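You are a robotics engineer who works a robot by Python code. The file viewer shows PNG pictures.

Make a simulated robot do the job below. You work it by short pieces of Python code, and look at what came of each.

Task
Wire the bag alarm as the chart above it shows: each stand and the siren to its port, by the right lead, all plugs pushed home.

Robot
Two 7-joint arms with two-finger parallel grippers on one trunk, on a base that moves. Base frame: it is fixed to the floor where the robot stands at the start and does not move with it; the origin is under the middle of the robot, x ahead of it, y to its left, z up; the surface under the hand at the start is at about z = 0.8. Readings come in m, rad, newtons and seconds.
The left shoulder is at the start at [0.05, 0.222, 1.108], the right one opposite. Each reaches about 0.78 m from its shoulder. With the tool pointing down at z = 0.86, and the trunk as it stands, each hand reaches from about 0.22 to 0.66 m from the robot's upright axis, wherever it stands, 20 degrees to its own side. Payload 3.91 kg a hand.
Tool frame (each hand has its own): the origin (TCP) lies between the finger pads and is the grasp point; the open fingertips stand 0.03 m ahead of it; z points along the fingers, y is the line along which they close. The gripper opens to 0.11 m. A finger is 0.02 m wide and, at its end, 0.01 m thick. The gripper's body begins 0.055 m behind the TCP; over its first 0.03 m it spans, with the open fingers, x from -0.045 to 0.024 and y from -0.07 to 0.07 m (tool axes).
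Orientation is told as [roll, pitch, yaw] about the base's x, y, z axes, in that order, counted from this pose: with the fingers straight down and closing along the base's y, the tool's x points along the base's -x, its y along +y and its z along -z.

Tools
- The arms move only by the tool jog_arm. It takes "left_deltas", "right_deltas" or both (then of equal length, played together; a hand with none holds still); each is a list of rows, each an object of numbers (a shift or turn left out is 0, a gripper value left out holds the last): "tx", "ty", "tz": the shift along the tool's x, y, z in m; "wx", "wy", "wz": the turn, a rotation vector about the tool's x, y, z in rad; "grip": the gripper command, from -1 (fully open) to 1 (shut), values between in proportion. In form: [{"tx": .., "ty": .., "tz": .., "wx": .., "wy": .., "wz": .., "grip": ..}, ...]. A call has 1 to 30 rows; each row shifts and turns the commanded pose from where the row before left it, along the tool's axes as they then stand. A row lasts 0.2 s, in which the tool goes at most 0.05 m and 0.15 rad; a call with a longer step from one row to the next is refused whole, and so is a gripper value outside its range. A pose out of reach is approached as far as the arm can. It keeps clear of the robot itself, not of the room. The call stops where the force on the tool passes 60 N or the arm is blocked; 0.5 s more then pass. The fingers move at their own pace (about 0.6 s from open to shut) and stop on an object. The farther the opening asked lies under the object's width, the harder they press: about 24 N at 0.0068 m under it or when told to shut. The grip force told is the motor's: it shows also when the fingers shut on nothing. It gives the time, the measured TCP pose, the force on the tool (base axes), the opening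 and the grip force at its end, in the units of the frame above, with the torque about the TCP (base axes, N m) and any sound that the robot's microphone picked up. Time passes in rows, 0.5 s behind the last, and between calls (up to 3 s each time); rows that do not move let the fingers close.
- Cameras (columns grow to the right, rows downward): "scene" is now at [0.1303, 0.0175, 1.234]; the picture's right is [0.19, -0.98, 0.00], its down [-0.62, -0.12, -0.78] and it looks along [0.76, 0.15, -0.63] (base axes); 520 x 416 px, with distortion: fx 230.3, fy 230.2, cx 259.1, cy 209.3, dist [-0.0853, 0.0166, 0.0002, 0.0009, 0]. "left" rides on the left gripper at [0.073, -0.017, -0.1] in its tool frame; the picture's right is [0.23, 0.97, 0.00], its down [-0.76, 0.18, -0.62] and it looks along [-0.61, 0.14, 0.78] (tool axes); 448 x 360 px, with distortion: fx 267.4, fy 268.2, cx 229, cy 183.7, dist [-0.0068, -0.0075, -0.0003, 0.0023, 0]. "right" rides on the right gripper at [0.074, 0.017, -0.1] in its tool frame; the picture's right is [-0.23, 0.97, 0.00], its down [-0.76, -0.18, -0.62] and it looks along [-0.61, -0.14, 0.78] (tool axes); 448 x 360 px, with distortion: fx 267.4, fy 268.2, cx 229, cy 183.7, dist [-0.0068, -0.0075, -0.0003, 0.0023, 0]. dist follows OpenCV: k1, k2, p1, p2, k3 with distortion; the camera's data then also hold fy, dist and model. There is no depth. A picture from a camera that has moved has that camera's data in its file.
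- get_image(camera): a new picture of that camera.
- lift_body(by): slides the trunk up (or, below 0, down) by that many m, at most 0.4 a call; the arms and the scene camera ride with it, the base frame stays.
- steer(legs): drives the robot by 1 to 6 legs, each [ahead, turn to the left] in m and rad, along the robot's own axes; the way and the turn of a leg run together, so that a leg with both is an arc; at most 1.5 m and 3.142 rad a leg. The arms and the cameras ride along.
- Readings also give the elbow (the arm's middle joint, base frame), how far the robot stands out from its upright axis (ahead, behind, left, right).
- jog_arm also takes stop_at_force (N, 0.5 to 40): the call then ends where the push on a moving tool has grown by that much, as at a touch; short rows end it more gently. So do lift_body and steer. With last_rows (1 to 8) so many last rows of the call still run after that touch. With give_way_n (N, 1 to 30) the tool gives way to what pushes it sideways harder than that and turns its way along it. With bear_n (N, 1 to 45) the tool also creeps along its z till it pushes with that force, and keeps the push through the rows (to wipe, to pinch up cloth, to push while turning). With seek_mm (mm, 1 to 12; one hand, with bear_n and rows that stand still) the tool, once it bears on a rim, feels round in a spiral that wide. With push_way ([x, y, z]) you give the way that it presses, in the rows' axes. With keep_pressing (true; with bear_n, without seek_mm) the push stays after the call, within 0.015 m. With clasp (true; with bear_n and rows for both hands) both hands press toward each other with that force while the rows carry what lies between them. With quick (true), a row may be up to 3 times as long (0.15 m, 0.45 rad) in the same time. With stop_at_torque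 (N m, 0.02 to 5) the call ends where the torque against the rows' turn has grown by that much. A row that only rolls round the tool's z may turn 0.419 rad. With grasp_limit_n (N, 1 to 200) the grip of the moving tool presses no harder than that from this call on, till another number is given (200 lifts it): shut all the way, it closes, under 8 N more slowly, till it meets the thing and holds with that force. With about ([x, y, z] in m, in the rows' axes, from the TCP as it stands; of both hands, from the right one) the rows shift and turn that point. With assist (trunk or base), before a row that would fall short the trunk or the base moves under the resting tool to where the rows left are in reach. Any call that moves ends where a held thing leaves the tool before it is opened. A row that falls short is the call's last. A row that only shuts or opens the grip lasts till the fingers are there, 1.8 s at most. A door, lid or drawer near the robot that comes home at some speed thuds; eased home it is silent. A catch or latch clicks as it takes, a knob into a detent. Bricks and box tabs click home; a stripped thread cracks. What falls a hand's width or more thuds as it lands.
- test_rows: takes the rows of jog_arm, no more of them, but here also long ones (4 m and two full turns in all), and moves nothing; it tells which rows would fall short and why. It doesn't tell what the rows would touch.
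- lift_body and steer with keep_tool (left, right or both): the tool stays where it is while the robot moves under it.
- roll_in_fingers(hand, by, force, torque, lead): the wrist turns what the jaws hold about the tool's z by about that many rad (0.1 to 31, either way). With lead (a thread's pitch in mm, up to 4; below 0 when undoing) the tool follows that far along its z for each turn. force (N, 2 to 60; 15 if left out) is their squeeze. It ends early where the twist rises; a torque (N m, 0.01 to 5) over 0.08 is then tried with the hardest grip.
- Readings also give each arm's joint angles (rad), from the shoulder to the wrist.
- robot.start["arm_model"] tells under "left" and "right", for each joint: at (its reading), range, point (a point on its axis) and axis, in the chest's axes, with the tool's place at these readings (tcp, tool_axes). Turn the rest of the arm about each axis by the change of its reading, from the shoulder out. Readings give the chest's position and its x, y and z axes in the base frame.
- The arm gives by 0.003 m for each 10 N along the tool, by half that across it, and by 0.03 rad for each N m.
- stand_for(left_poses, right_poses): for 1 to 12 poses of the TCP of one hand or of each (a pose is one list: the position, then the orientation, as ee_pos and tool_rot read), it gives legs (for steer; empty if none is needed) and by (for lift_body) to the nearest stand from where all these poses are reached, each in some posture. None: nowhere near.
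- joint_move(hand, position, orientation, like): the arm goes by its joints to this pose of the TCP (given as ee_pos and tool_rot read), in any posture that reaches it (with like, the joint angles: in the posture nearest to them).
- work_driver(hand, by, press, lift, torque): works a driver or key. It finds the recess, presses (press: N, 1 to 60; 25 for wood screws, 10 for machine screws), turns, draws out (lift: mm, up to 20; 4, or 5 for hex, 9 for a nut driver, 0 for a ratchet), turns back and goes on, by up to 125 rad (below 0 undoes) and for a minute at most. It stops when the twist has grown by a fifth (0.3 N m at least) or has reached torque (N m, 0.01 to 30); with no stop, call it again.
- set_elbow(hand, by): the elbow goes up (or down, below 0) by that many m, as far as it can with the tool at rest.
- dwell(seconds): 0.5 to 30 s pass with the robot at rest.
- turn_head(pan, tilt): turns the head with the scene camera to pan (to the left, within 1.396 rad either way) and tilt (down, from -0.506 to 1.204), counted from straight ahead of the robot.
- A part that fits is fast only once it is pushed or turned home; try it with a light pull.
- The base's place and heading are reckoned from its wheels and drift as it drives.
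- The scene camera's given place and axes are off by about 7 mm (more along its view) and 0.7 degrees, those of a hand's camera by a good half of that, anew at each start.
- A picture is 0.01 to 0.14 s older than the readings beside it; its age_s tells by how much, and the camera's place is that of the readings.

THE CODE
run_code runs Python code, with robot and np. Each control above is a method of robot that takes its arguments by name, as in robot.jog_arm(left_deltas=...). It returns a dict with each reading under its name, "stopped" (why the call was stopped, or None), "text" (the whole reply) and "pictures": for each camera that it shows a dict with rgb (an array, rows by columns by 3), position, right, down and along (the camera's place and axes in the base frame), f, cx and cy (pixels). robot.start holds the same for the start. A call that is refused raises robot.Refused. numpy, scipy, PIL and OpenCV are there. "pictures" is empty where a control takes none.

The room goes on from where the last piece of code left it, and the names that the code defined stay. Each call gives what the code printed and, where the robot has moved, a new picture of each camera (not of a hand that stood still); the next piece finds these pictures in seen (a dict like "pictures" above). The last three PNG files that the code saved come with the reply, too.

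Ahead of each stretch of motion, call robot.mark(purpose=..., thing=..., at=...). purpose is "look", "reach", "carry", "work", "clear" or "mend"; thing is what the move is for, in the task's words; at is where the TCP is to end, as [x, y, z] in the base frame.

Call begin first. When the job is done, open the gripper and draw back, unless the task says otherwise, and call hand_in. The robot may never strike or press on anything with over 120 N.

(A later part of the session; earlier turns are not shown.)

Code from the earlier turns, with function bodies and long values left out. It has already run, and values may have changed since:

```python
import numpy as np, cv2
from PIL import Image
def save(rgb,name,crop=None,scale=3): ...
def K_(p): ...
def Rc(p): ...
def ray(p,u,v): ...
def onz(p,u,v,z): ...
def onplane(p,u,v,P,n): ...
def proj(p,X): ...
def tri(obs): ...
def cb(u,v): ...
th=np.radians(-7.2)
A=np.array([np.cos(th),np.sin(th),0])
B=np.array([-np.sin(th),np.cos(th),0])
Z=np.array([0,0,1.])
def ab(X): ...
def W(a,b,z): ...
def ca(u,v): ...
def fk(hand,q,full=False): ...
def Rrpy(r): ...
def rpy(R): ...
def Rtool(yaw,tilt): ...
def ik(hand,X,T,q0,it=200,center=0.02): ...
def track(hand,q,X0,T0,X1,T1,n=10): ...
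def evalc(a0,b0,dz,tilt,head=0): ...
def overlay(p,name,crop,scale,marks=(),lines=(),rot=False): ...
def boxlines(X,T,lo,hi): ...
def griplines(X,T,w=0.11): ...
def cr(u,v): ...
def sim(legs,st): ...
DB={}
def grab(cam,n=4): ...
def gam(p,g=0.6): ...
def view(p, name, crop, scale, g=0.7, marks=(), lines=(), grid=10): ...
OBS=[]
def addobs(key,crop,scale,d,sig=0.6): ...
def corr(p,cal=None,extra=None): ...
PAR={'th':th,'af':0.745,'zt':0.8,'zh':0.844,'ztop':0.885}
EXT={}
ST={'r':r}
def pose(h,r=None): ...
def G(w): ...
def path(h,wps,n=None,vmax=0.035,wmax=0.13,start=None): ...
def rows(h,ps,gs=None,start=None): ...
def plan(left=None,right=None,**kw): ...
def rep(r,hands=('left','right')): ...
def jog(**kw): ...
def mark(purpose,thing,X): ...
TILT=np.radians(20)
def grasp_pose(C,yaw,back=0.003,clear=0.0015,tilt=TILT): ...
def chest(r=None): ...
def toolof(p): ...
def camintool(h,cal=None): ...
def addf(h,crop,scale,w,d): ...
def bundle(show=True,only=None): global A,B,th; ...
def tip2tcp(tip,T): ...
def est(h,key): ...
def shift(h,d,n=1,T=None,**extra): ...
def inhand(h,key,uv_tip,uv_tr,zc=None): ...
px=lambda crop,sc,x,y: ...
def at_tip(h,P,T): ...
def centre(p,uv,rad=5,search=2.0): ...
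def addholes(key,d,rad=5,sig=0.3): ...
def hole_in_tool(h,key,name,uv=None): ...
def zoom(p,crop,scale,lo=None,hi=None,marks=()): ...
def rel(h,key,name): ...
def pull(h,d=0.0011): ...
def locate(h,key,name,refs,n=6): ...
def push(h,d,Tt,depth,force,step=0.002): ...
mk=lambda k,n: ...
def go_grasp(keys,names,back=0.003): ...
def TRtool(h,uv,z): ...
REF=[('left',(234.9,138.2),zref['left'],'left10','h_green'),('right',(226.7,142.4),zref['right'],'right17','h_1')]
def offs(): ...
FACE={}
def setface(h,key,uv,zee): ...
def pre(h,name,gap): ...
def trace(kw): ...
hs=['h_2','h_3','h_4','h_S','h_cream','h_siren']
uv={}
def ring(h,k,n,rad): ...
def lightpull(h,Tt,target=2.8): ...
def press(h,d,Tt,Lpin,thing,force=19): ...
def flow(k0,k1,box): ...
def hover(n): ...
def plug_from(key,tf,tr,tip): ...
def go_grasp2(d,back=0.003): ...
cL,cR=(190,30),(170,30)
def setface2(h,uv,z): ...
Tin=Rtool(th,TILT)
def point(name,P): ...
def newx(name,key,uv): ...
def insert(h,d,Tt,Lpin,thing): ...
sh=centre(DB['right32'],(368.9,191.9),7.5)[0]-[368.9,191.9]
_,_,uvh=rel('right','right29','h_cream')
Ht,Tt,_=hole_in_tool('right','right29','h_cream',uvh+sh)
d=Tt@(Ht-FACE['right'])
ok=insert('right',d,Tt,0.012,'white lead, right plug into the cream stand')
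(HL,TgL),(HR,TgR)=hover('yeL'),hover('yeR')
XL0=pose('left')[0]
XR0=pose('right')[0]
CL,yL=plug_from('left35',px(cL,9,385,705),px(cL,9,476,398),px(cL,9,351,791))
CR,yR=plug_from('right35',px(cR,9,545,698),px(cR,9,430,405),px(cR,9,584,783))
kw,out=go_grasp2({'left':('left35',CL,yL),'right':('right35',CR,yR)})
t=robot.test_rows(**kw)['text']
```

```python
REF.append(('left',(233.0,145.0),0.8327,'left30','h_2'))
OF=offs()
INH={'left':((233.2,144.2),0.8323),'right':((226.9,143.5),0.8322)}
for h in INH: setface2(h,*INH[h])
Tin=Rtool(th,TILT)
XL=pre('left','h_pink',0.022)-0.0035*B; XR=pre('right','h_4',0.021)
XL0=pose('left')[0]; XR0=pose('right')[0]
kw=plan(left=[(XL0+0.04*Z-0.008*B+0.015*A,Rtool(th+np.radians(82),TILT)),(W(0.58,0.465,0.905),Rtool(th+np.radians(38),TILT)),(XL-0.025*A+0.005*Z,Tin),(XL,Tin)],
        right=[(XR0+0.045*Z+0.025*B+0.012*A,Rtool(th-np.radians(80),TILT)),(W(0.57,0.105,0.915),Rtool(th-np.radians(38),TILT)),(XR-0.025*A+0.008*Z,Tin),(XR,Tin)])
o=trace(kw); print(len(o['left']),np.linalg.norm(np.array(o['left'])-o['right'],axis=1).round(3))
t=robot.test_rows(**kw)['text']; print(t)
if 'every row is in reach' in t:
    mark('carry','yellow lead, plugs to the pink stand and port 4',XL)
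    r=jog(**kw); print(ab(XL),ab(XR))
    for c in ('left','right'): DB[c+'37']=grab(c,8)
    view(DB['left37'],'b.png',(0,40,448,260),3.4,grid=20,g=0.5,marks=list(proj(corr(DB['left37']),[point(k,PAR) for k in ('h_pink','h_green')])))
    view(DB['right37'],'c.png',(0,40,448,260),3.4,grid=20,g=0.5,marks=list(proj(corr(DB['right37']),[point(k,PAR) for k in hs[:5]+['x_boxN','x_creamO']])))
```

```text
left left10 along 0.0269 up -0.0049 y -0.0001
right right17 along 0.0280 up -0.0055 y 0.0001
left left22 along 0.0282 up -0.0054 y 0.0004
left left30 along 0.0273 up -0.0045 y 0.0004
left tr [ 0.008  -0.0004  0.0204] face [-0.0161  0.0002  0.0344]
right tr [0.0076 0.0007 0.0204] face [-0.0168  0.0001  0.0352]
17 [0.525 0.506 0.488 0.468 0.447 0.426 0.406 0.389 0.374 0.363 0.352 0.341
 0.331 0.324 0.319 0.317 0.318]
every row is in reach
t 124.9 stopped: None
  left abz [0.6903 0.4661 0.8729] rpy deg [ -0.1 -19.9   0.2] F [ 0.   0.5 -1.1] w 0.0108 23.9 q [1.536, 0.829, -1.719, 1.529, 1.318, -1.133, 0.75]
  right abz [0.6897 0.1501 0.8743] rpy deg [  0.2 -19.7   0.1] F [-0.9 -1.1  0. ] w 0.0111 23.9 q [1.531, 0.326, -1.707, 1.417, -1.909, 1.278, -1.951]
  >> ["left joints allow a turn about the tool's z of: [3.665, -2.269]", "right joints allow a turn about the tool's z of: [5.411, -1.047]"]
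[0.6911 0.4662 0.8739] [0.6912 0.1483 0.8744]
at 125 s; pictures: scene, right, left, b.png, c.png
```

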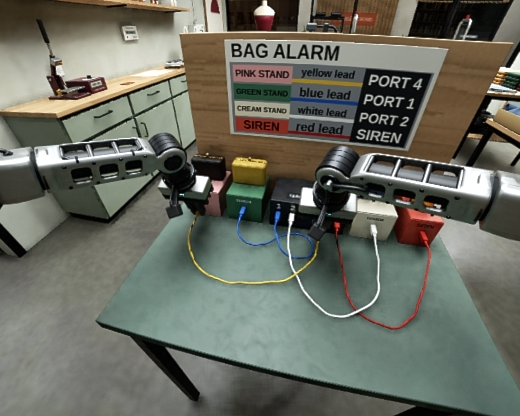

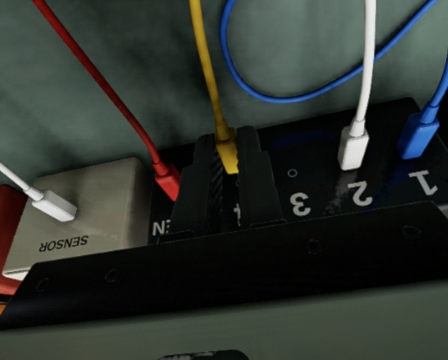

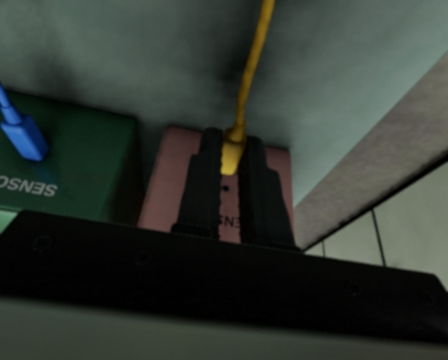

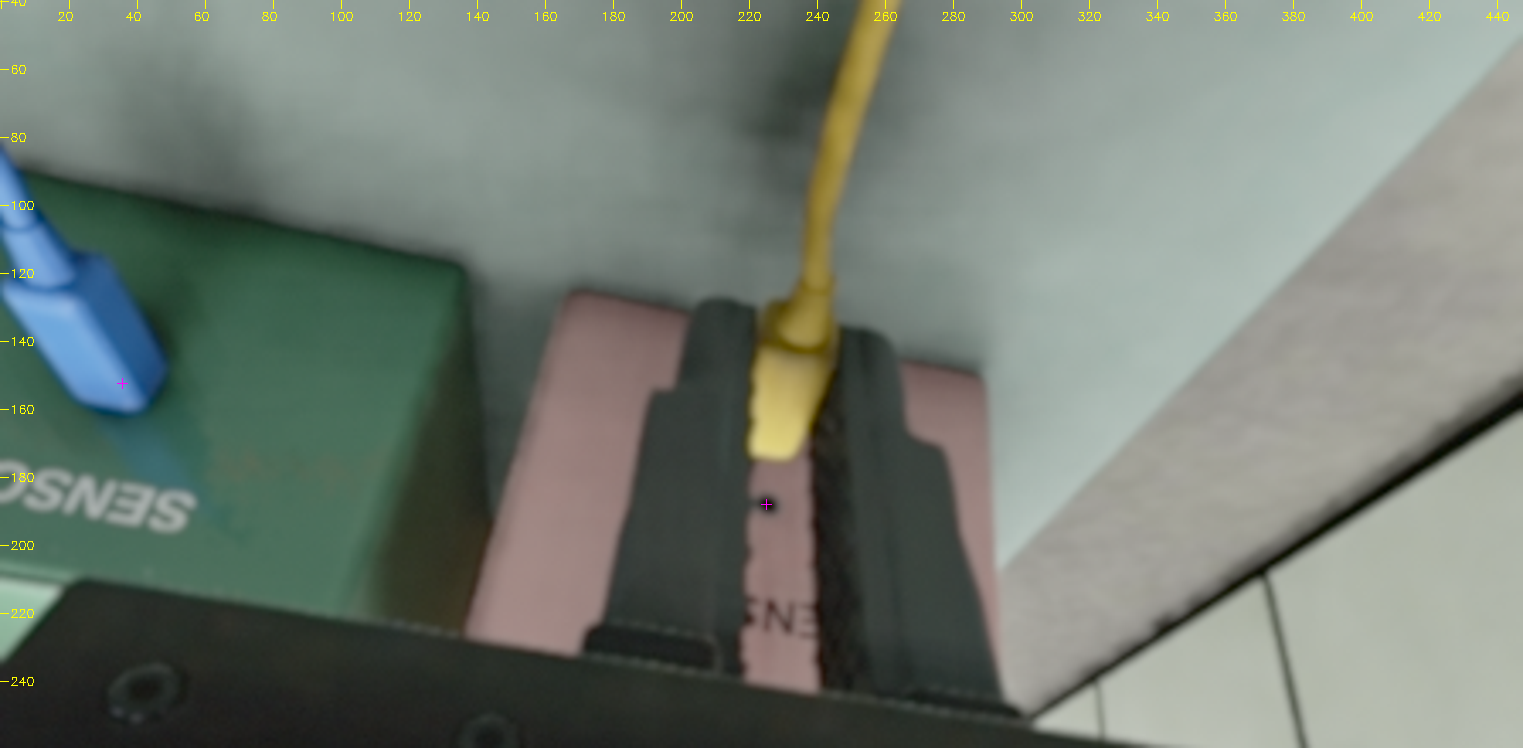

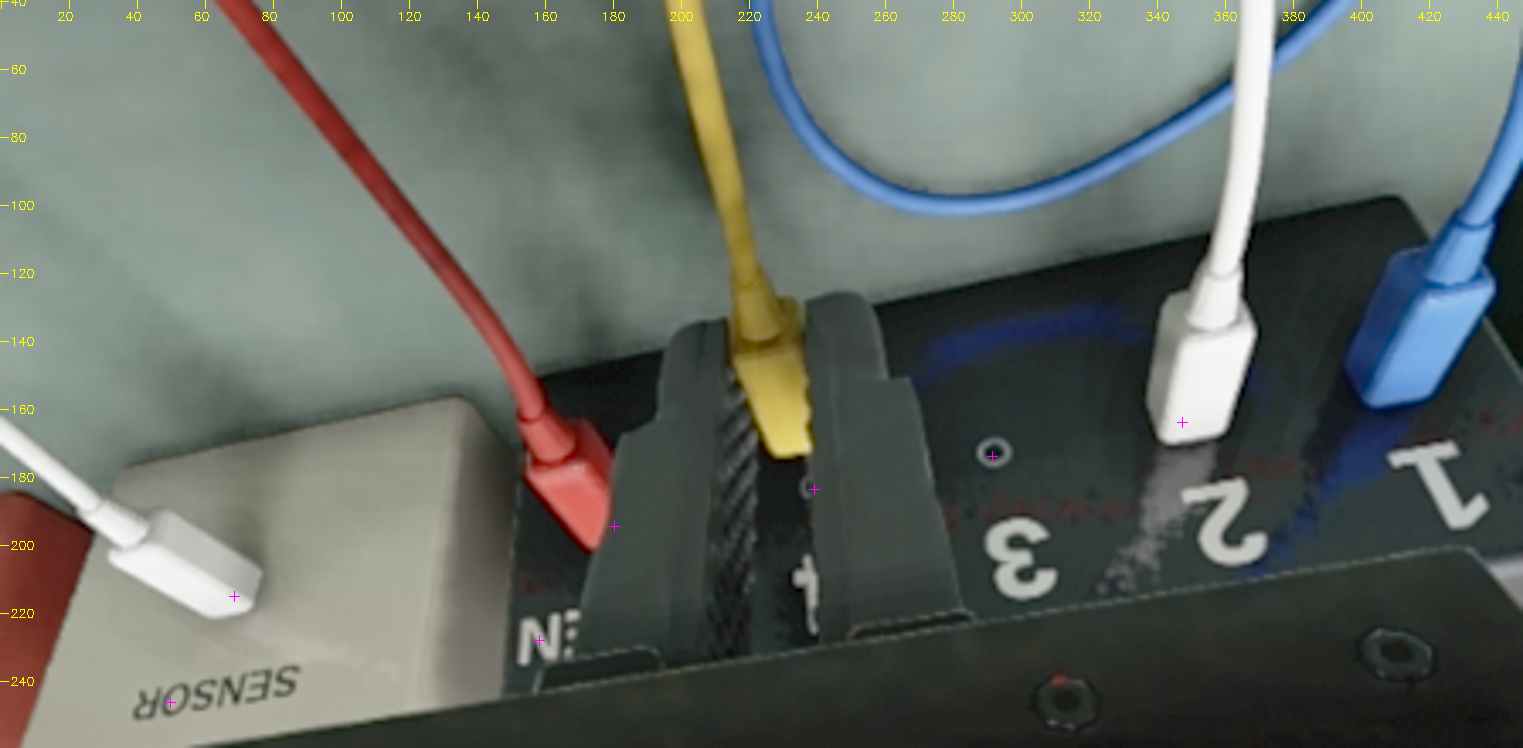

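```python
addholes('left37',{'h_pink':px((0,40),3.4,767,504)},rad=3.5)
addobs('left37',(0,40),3.4,{'B_greenL':(467,266),'B_pinkR':(568,287),'B_pinkL':(985,373)},1.2)
addholes('right37',{'h_3':px((0,40),3.4,994,452)},rad=7)
addholes('right37',{'x_boxN':px((0,40),3.4,539,641),'x_creamO':px((0,40),3.4,175,700)},rad=4.6,sig=0.5)
addobs('right37',(0,40),3.4,{'B_boxL':(1398,193),'B_creamL':(462,394)},1.0)
bundle(only=[])
OF=offs()
for h in INH: setface2(h,*INH[h])
for h,k,n in(('left','left37','h_pink'),('right','right37','h_4')):
    Ht,Tt,uv[h]=rel(h,k,n); print(h,uv[h].round(1),'face->hole',ab(Tt@(Ht-FACE[h])),np.degrees(rpy(Tt)-[0,0,th]).round(2),EXT[k])
Ht,Tt,_=hole_in_tool('left','left37','h_pink'); d=Tt@(Ht-FACE['left']); print(ab(d))
if abs(ab(d)[1]-0.0037)<0.003 and abs(d[2])<0.003:
    ok=insert('left',d,Tt,0.012,'yellow lead, left plug into the pink stand'); print(ok)
    DB['left38']=grab('left',6)
    if ok:
        r=lightpull('left',Tt)
        DB['left39']=grab('left',6); print('stand shift',flow('left38','left39',(120,85,200,150)),'plug shift',flow('left38','left39',(216,130,248,182)))
    view(DB['left38'],'c.png',(110,70,330,250),5,grid=20,g=0.6,marks=list(proj(corr(DB['left38']),[point('h_pink',PAR)])))
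```

```text
left37 h_pink [225.5 188. ] q 0.04 pred [225.  187.8]
right37 h_3 [291.9 172.6] q 0.04 pred [291.5 173.9]
right37 x_boxN [158.  229.3] q 0.79 pred [158.2 227.9]
right37 x_creamO [ 50.4 244. ] q 0.89 pred [ 49.7 246.2]
cost 108.3 n 312
th=-0.1291(1.0) af=0.7401(0.3) zt=0.8015(0.5) zh=0.8470(0.5) ztop=0.8859(0.6) b_pink=0.4699(0.9) b_green=0.3503(0.7) b_1=0.2569(0.7) b_2=0.2208(0.7) b_3=0.1845(0.7) b_S=0.1053(0.7) b_cream=0.0147(0.8) b_siren=-0.1058(1.0) b_4=0.1484(0.7) Lb=0.0277(0.4) Wb=0.0096(0.6) Lp=0.0148(0.5) fw=0.0095(0.1) fz=0.0307(0.6) fy=0.0011(0.2)
scene [ 0.003  -0.0012  0.0009  0.0015 -0.0096 -0.0005]
left [-0.0011 -0.0025  0.0005  0.0005 -0.0027  0.0051]
right [ 0.0002 -0.0002 -0.0031 -0.0052  0.0003 -0.0027]
  resid right29 B_boxR [ 2.  -0.7]
  resid right37 x_boxN [ 0.3 -1.9]
  resid right37 x_creamO [-0.2  1.1]
left left10 along 0.0270 up -0.0049 y -0.0000
right right17 along 0.0280 up -0.0055 y 0.0000
left left22 along 0.0283 up -0.0055 y 0.0003
left left30 along 0.0274 up -0.0046 y 0.0004
left tr [ 0.008  -0.0004  0.0204] face [-0.0162  0.0002  0.0345]
right tr [0.0076 0.0007 0.0204] face [-0.0169  0.      0.0352]
left [225.6 188. ] face->hole [0.0221 0.0057 0.0013] [ -0.1  -19.93  -0.04] [-0.0002 -0.0002  0.0001 -0.0003  0.0005 -0.0001]
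right [239.3 182.5] face->hole [ 0.022  -0.0013 -0.0012] [ -0.04 -19.75   0.18] [ 0.0001 -0.0002  0.0004  0.0008  0.0005  0.    ]
[0.0221 0.0056 0.0012]
t 126.7 stopped: None
  left abz [0.707  0.4706 0.8734] rpy deg [ -0.1 -19.7   0.4] F [-3.   0.   0.4] w 0.0108 24.1 q [1.531, 0.796, -1.703, 1.443, 1.344, -1.131, 0.691]
  >> ["left joints allow a turn about the tool's z of: [3.665, -2.269]"]
stage 1 moved [0.0167 0.0044 0.0005] in by 0.0066
t 128.4 stopped: None
  left abz [0.7146 0.471  0.8742] rpy deg [ -0.1 -19.    0.1] F [-17.3  -0.6   0.8] w 0.0108 24.2 q [1.525, 0.763, -1.695, 1.377, 1.37, -1.143, 0.651]
  >> ["left joints allow a turn about the tool's z of: [3.665, -2.443]", 'heard: snap']
stage 2 moved [0.0243 0.0049 0.0013] of 0.0221
True
t 130.4 stopped: None
  left abz [0.7129 0.4705 0.8755] rpy deg [ -0.3 -20.6   0.2] F [ 9.1 -0.2 -2.6] w 0.0108 24.0 q [1.522, 0.787, -1.693, 1.422, 1.337, -1.121, 0.681]
  >> ["left joints allow a turn about the tool's z of: [3.665, -2.269]"]
stand shift [ 0.28 -0.82] plug shift [0.08 0.19]
at 130 s; pictures: scene, left, c.png
```

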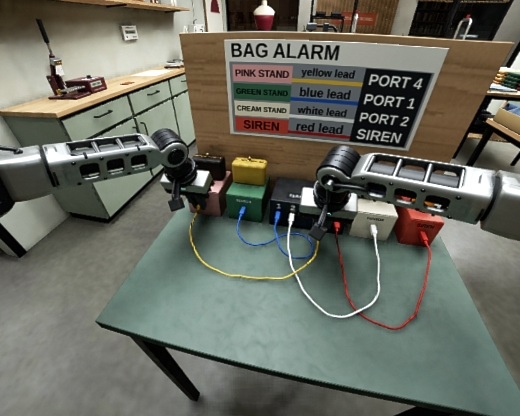

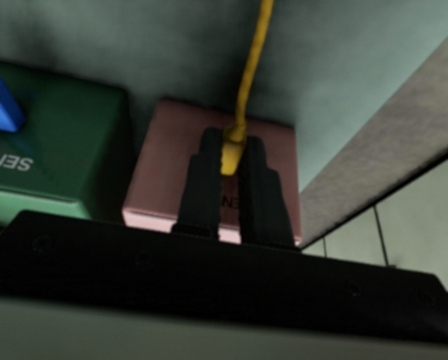

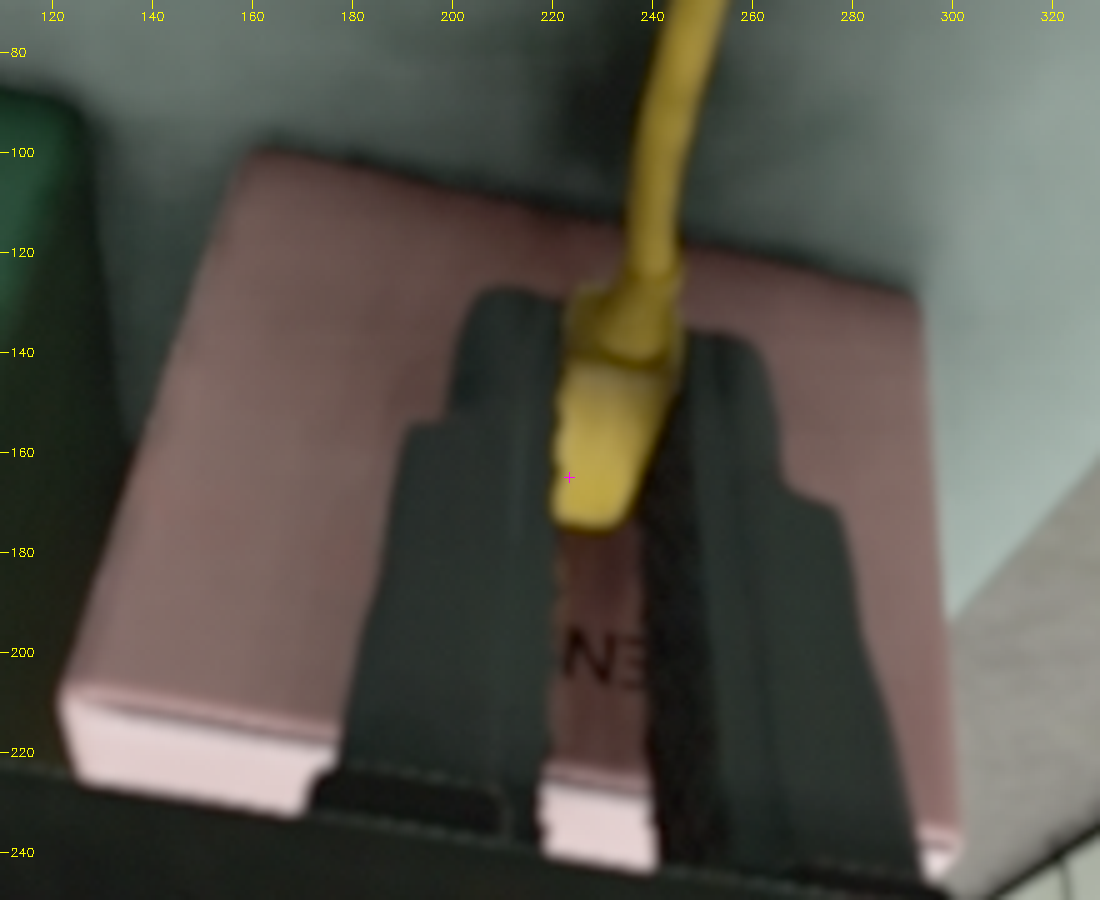

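```python
DB['left40']=grab('left',8)
for k in('left39','left40'):
    print(k,'text',flow('left38',k,(221,188,239,216)),'plug',flow('left38',k,(222,135,240,182)),'corner TR',flow('left38',k,(110,190,150,222)),'corner BR',flow('left38',k,(140,84,180,124)))
Image.fromarray(np.hstack([zoom(DB[k],(212,130,250,230),8,hi=150) for k in('left38','left39','left40')])).save('a.png')
rr=robot.get_image(camera='left'); print(ab(np.array(rr['left_ft_force'])) if 'left_ft_force' in rr else rr.keys())
```

```text
left39 text [-0.23  1.29] plug [0.06 0.11] corner TR [-0.1   0.46] corner BR [ 0.23 -1.06]
left40 text [-0.02  1.19] plug [-0.1   0.17] corner TR [-0.19  0.36] corner BR [ 0.01 -1.14]
dict_keys(['stopped', 'text', 'taken', 'pictures'])
at 130 s; pictures: a.png
```

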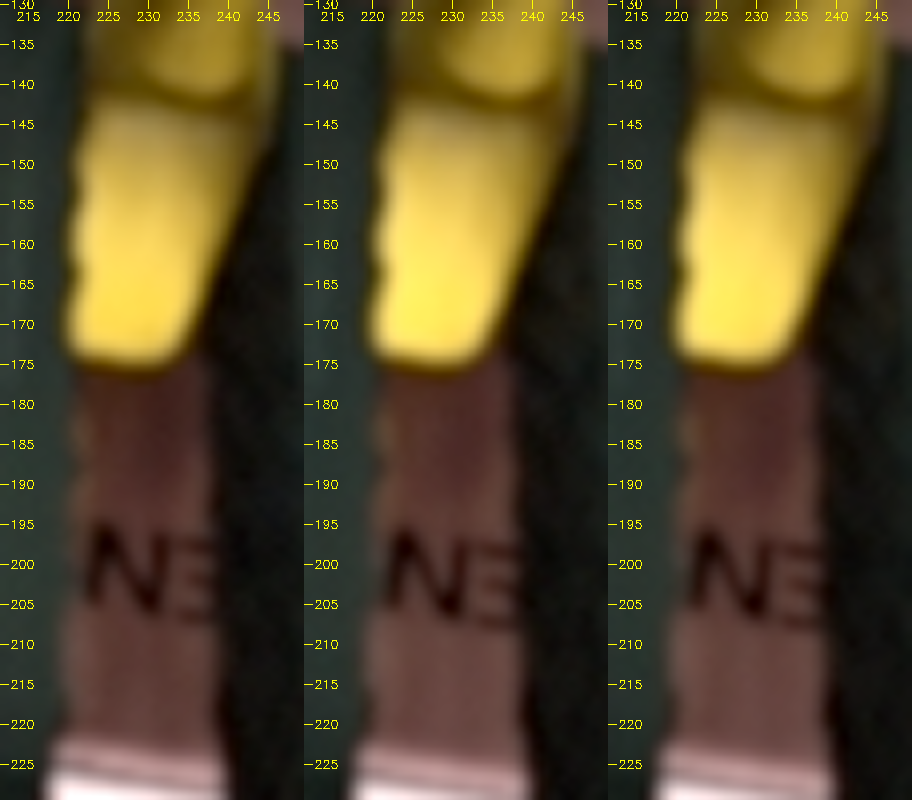

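```python
r=jog(left_deltas=shift('left',0.005*A-0.0005*Z,3,Tt))
mark('clear','yellow lead, left plug',pose('left')[0])
r=jog(left_deltas=[{'grip':G(0.034)}])
OBS[:]=[o for o in OBS if o[0]!='right37']
DB['right41']=grab('right',8)
addholes('right41',{'h_3':(291.9,172.6)},rad=7)
s41=np.array([o[2:4] for o in OBS if o[0]=='right41'][0])-[291.9,172.6]; print(s41)
addobs('right41',(s41[0],40+s41[1]),3.4,{'B_boxL':(1398,193),'B_creamL':(462,394),'x_boxN':(539,641),'x_creamO':(174,700)},0.9)
bundle(show=False); OF=offs(); setface2('right',*INH['right'])
Ht,Tt,uvh=rel('right','right41','h_4'); d=Tt@(Ht-FACE['right']); print(uvh,ab(d))
Image.fromarray(zoom(DB['right41'],(215,135,305,200),12,hi=110,marks=ring('right','right41','h_4',0.0027)+ring('right','right41','h_3',0.0027))).save('a.png')
```

```text
t 131.3 stopped: None
  left abz [0.7133 0.4704 0.8758] rpy deg [ -0.1 -19.9   0.3] F [0.1 0.3 0.1] w 0.0108 23.6 q [1.555, 0.777, -1.735, 1.408, 1.372, -1.115, 0.675]
  >> ["left joints allow a turn about the tool's z of: [3.665, -2.269]"]
t 131.9 stopped: None
  left abz [0.7134 0.4703 0.8759] rpy deg [ -0.1 -19.8   0. ] F [ 0.  -0.3  0.2] w 0.0341 0.1 q [1.553, 0.777, -1.733, 1.408, 1.372, -1.115, 0.67]
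  >> ["left joints allow a turn about the tool's z of: [3.665, -2.269]"]
right41 h_3 [292.8 171.9] q 0.03 pred [291.6 171.1]
[ 0.9 -0.7]
left left10 along 0.0269 up -0.0049 y -0.0000
right right17 along 0.0279 up -0.0055 y 0.0000
left left22 along 0.0282 up -0.0054 y 0.0003
left left30 along 0.0273 up -0.0045 y 0.0004
right tr [0.0076 0.0007 0.0204] face [-0.0167  0.      0.0351]
[240.1446 181.8061] [ 0.0215 -0.0006 -0.0013]
at 132 s; pictures: scene, left, a.png
```

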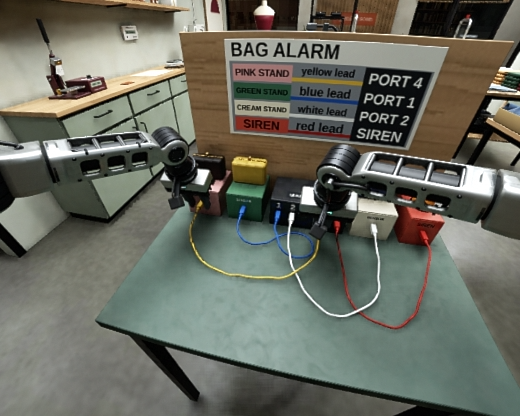

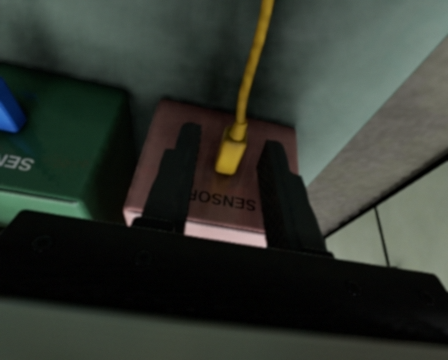

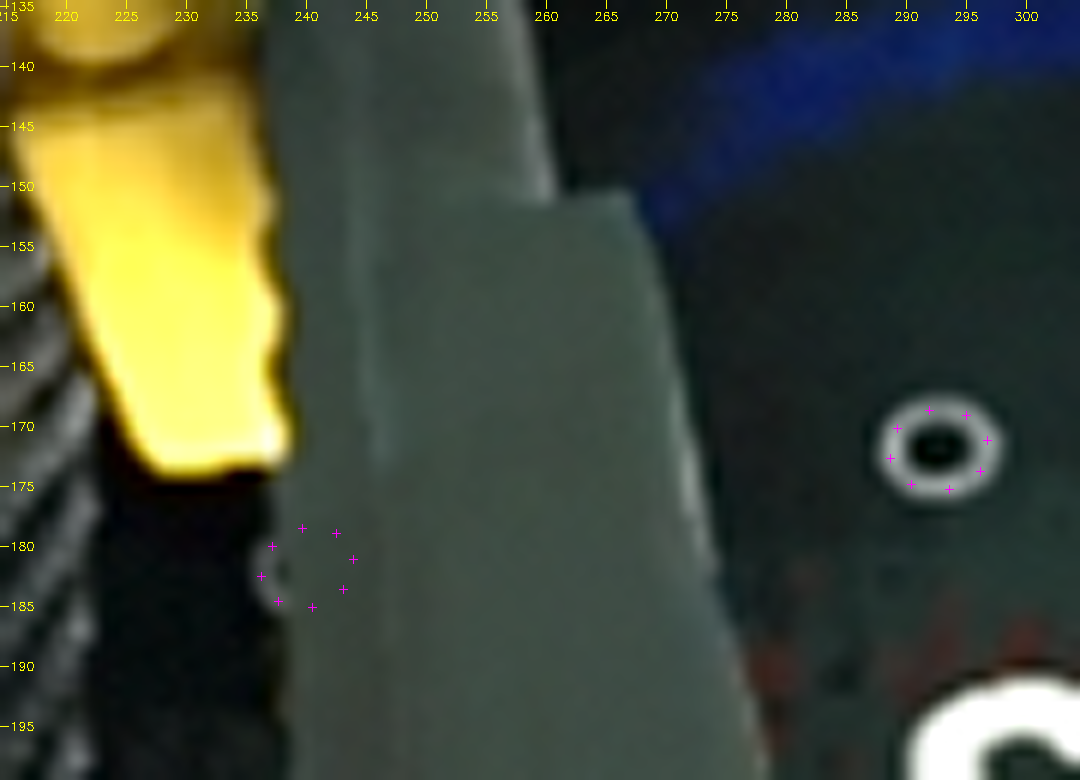

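```python
ok=insert('right',d,Tt,0.012,'yellow lead, right plug into port 4'); print(ok)
Ht,Tt=locate('right','right42','h_4',['h_3'])
print('face->hole',ab(Tt@(Ht-FACE['right'])))
if ok:
    F=ab(np.array(ST['r']['right_ft_force']))[0]
    if F<-6: r=jog(right_deltas=shift('right',-0.0004*(-F-2)*A,2,Tt))
    r=lightpull('right',Tt)
    DB['right43']=grab('right',6); u3=[o[2:4] for o in OBS if o[0]=='right42'][0]; print([centre(DB[k],u3,7)[0] for k in('right42','right43')])
```

```text
t 133.7 stopped: None
  right abz [0.7069 0.149  0.8745] rpy deg [ -0.1 -19.7   0.1] F [-4.8 -2.1  2. ] w 0.0111 24.2 q [1.529, 0.3, -1.7, 1.333, -1.89, 1.269, -2.009]
  >> ["right joints allow a turn about the tool's z of: [5.411, -1.047]"]
stage 1 moved [ 0.0159 -0.0009 -0.0016] in by 0.0064
t 135.3 stopped: None
  right abz [0.713  0.1495 0.8731] rpy deg [ -0.4 -19.    0.1] F [-17.   -3.6   3.7] w 0.0111 24.2 q [1.525, 0.279, -1.695, 1.276, -1.869, 1.271, -2.049]
  >> ["right joints allow a turn about the tool's z of: [5.411, -0.873]", 'heard: snap']
stage 2 moved [ 0.022  -0.0004 -0.003 ] of 0.0215
True
right42 h_3 [294.  154.2] q 0.03 pred [292.6 153.5]
[235.1 165.4] hole in tool [-0.0166  0.      0.0349] TCP->hole [ 0.027  -0.0002 -0.0277]
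face->hole [-0.0002 -0.      0.0001]
t 135.9 stopped: None
  right abz [0.7128 0.1495 0.8728] rpy deg [ -0.2 -19.5  -0. ] F [-5.9 -1.4  2.5] w 0.0111 24.2 q [1.527, 0.286, -1.696, 1.295, -1.881, 1.267, -2.033]
  >> ["right joints allow a turn about the tool's z of: [5.411, -0.873]"]
t 138.6 stopped: stopped in row 9 (right hand): the force on the tool changed by as much as was asked; the commanded pose now lies on the row's line, as far along as the tool got
  right abz [0.712  0.1482 0.8734] rpy deg [  0.3 -20.5   0.1] F [ 1.1 -0.6  0.2] w 0.0111 24.1 q [1.527, 0.298, -1.7, 1.321, -1.901, 1.253, -2.016]
  >> ["right joints allow a turn about the tool's z of: [5.411, -1.047]", "stopped in row 9 (right hand): the force on the tool changed by as much as was asked; the commanded pose now lies on the row's line, as far along as the tool got"]
[array([293.9727, 154.1565]), array([293.8727, 154.2565])]
at 139 s; pictures: scene, right
```

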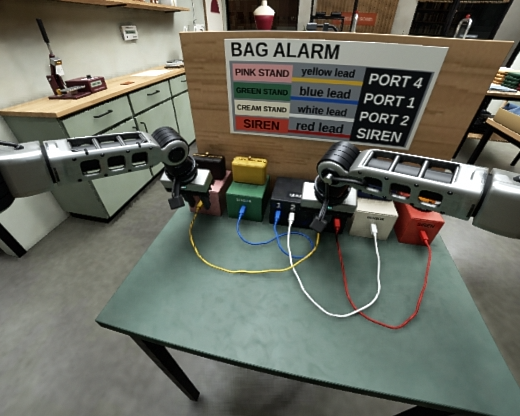

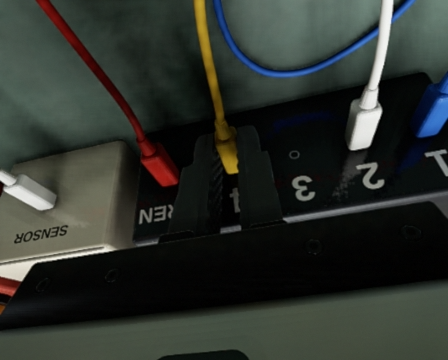

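```python
XL0=pose('left')[0]; XR0=pose('right')[0]
EL=W(0.60,0.42,0.975); ER=W(0.60,0.04,0.975)
mark('clear','yellow lead, right plug',ER)
r=jog(right_deltas=[{'grip':G(0.028)}])
Te=Rtool(th,np.radians(12))
kw=plan(left=[(XL0+0.032*Z-0.008*A,Tin),(W(0.66,0.45,0.945),Rtool(th,np.radians(16)),-1),(EL,Te)],right=[(XR0+0.032*Z-0.008*A,Tin),(W(0.66,0.10,0.945),Rtool(th,np.radians(16)),-1),(ER,Te)])
t=robot.test_rows(**kw)['text']; print(t)
if 'every row is in reach' in t:
    r=jog(**kw)
    for c in ('left','right','scene'): DB[c+'44']=grab(c,10)
    def seat(k,names):
        p=corr(DB[k]); L=[]
        for n in names:
            C=point(n,PAR); L.append([C+a*A+b*B+0.0055*Z for a,b in((0,-.0055),(0,.0055),(-.0285,.0055),(-.0285,-.0055),(0,-.0055))])
        return L
    view(DB['left44'],'a.png',(0,40,360,230),4.2,grid=0,g=0.7)
    view(DB['right44'],'b.png',(60,30,448,220),4,grid=0,g=0.7)
    view(DB['scene44'],'c.png',(165,30,460,340),4,grid=0,g=0.9)
```

```text
t 139.1 stopped: None
  right abz [0.7119 0.1483 0.8734] rpy deg [  0.1 -20.4   0.1] F [-0.3 -0.8 -0.4] w 0.0278 0.1 q [1.525, 0.298, -1.7, 1.321, -1.901, 1.253, -2.016]
  >> ["right joints allow a turn about the tool's z of: [5.411, -1.047]"]
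every row is in reach
t 141.2 stopped: None
  left abz [0.599  0.4212 0.9764] rpy deg [  0.2 -11.9  -0.1] F [-0.9 -0.2  0.1] w 0.11 0.0 q [1.763, 0.899, -1.646, 1.868, 1.538, -1.489, 0.942]
  right abz [0.6    0.041  0.9747] rpy deg [  0.1 -12.1  -0.1] F [-0.6  0.2 -1. ] w 0.1103 0.0 q [1.714, 0.768, -1.581, 1.895, -1.639, 1.536, -1.984]
  >> ["left joints allow a turn about the tool's z of: [3.84, -1.92]", "right joints allow a turn about the tool's z of: [4.887, -0.873]"]
at 141 s; pictures: scene, right, left, a.png, b.png, c.png
```

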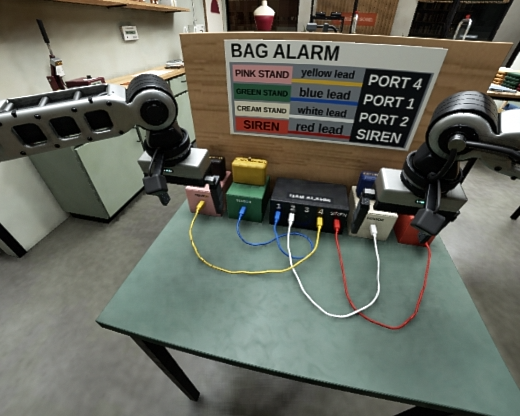

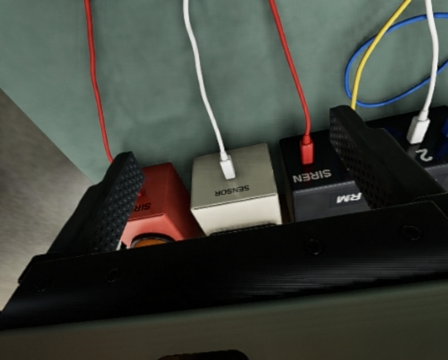

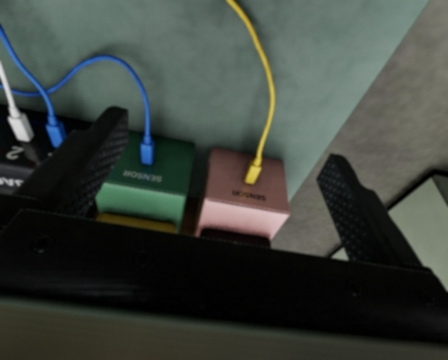

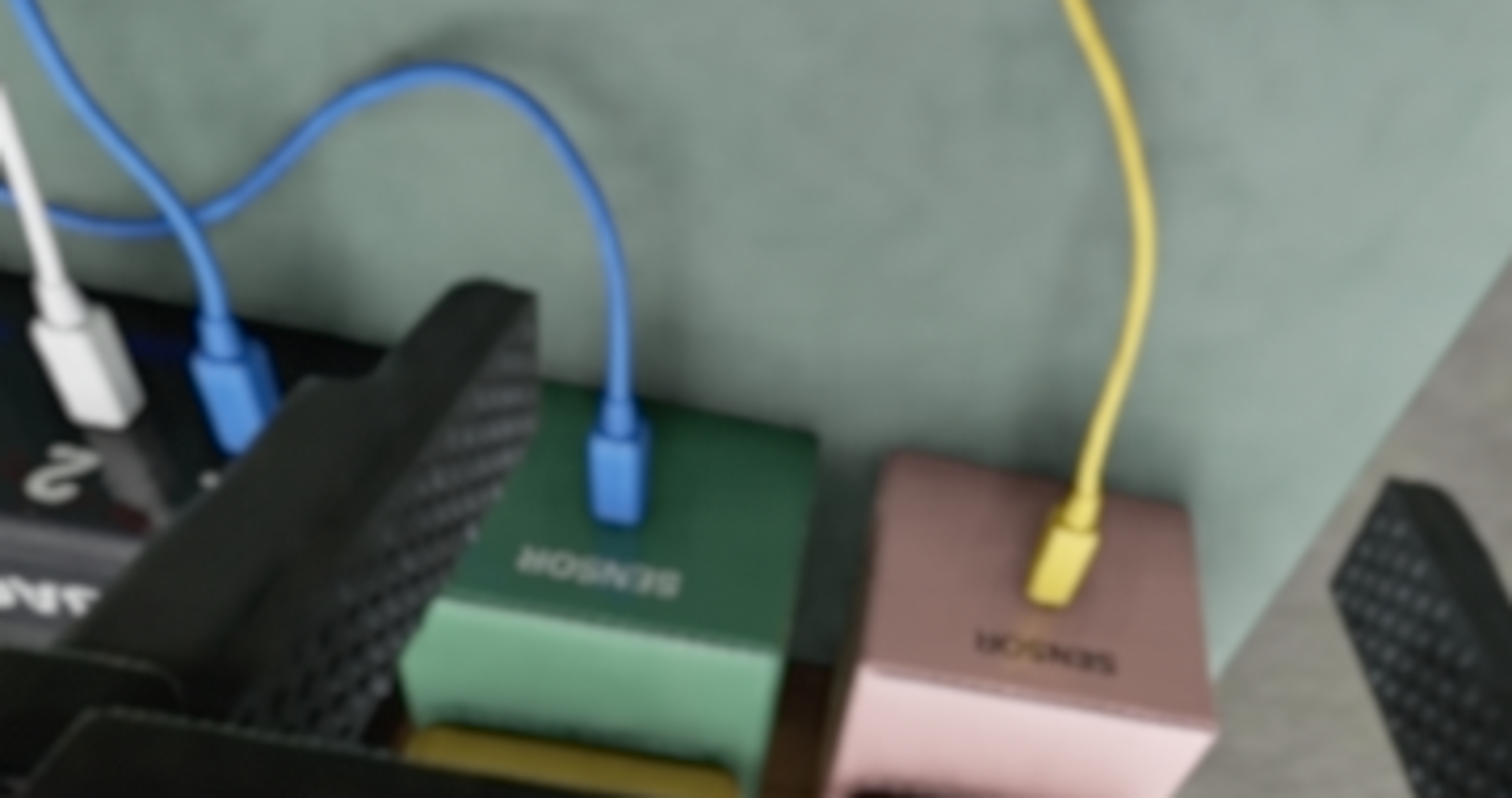

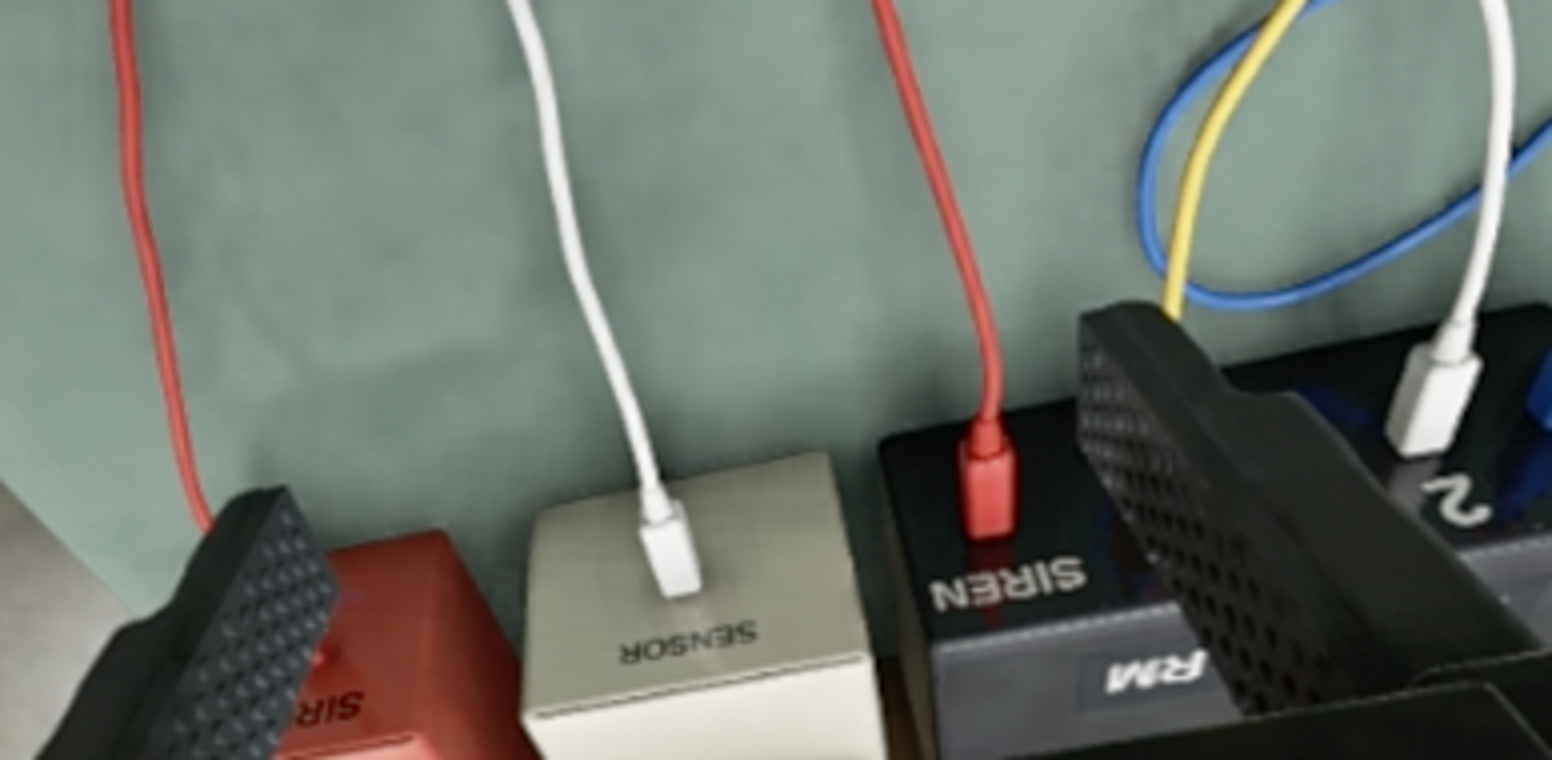

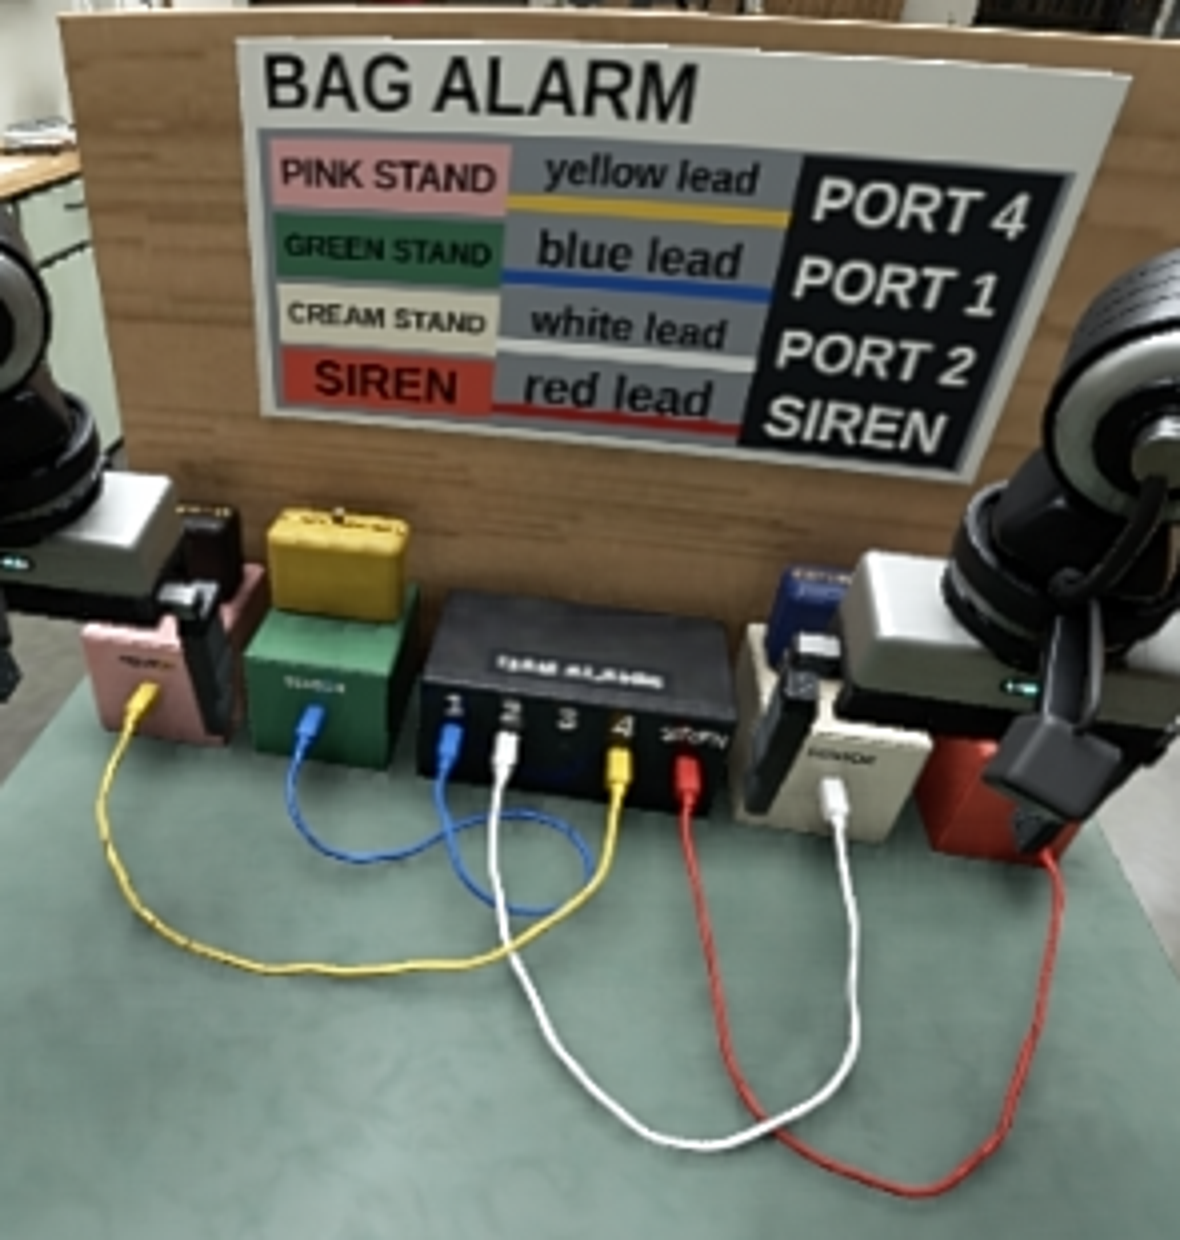

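```python
def tile(k,n,sc=12,hw=15):
    p=corr(DB[k],None,EXT.get(k)); C=point(n,PAR); c=proj(p,C-0.014*A+0.0055*Z)[0].round().astype(int)
    crop=(c[0]-hw,c[1]-hw,c[0]+hw,c[1]+hw)
    q=proj(p,[C+a*A+b*B+0.0055*Z for a,b in((0,-.0055),(0,.0055),(-.029,.0055),(-.029,-.0055))])
    return zoom(DB[k],crop,sc,lo=0,hi=230,marks=list(q))
t=[tile('left44',n) for n in('h_pink','h_green','h_1','h_2')]
u=[tile('right44','h_S'),tile('right44','h_cream'),tile('right29','h_siren',8,22),tile('scene44','h_4',18,10)]
u=[cv2.resize(x,(360,360)) for x in u]
Image.fromarray(np.vstack([np.hstack(t),np.hstack(u)])).save('a.png')
```

```text
at 141 s; pictures: a.png
```

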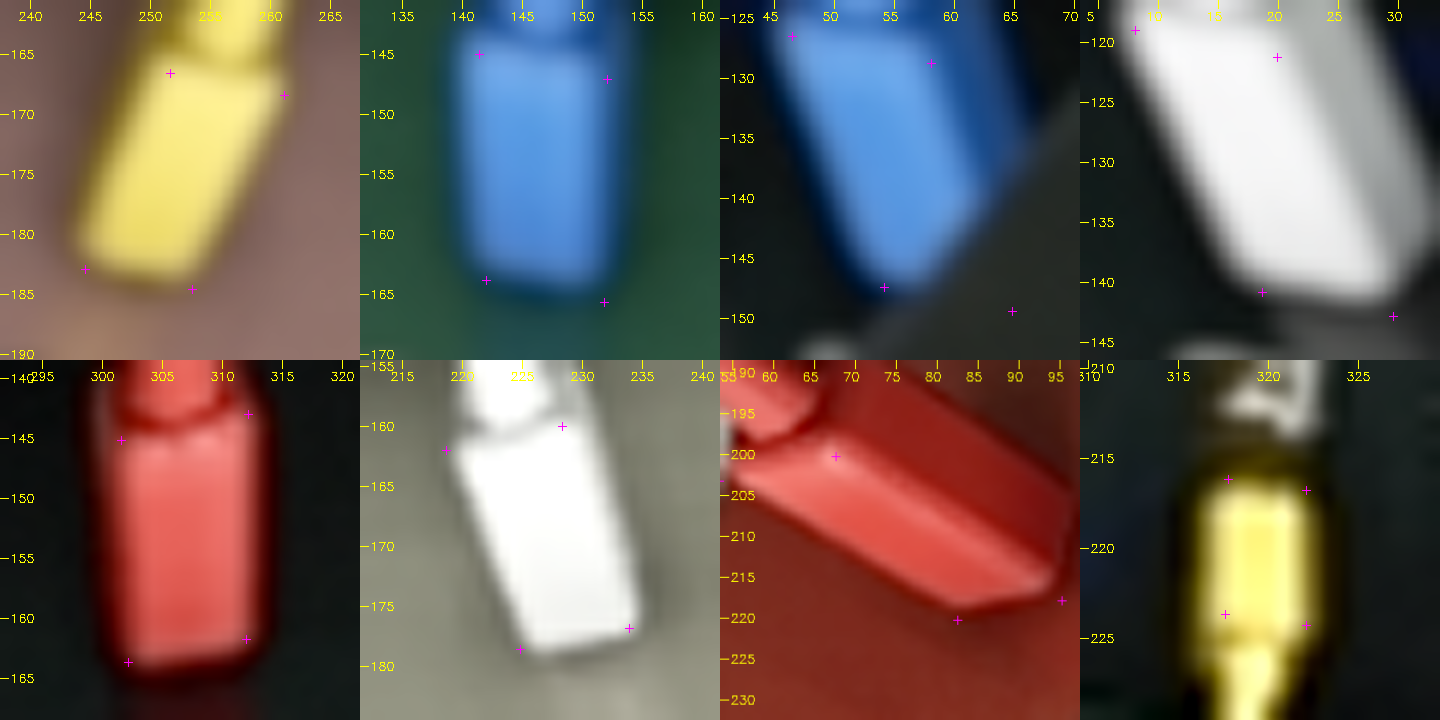

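Request:
hand_in()

```text
Handed in.
```

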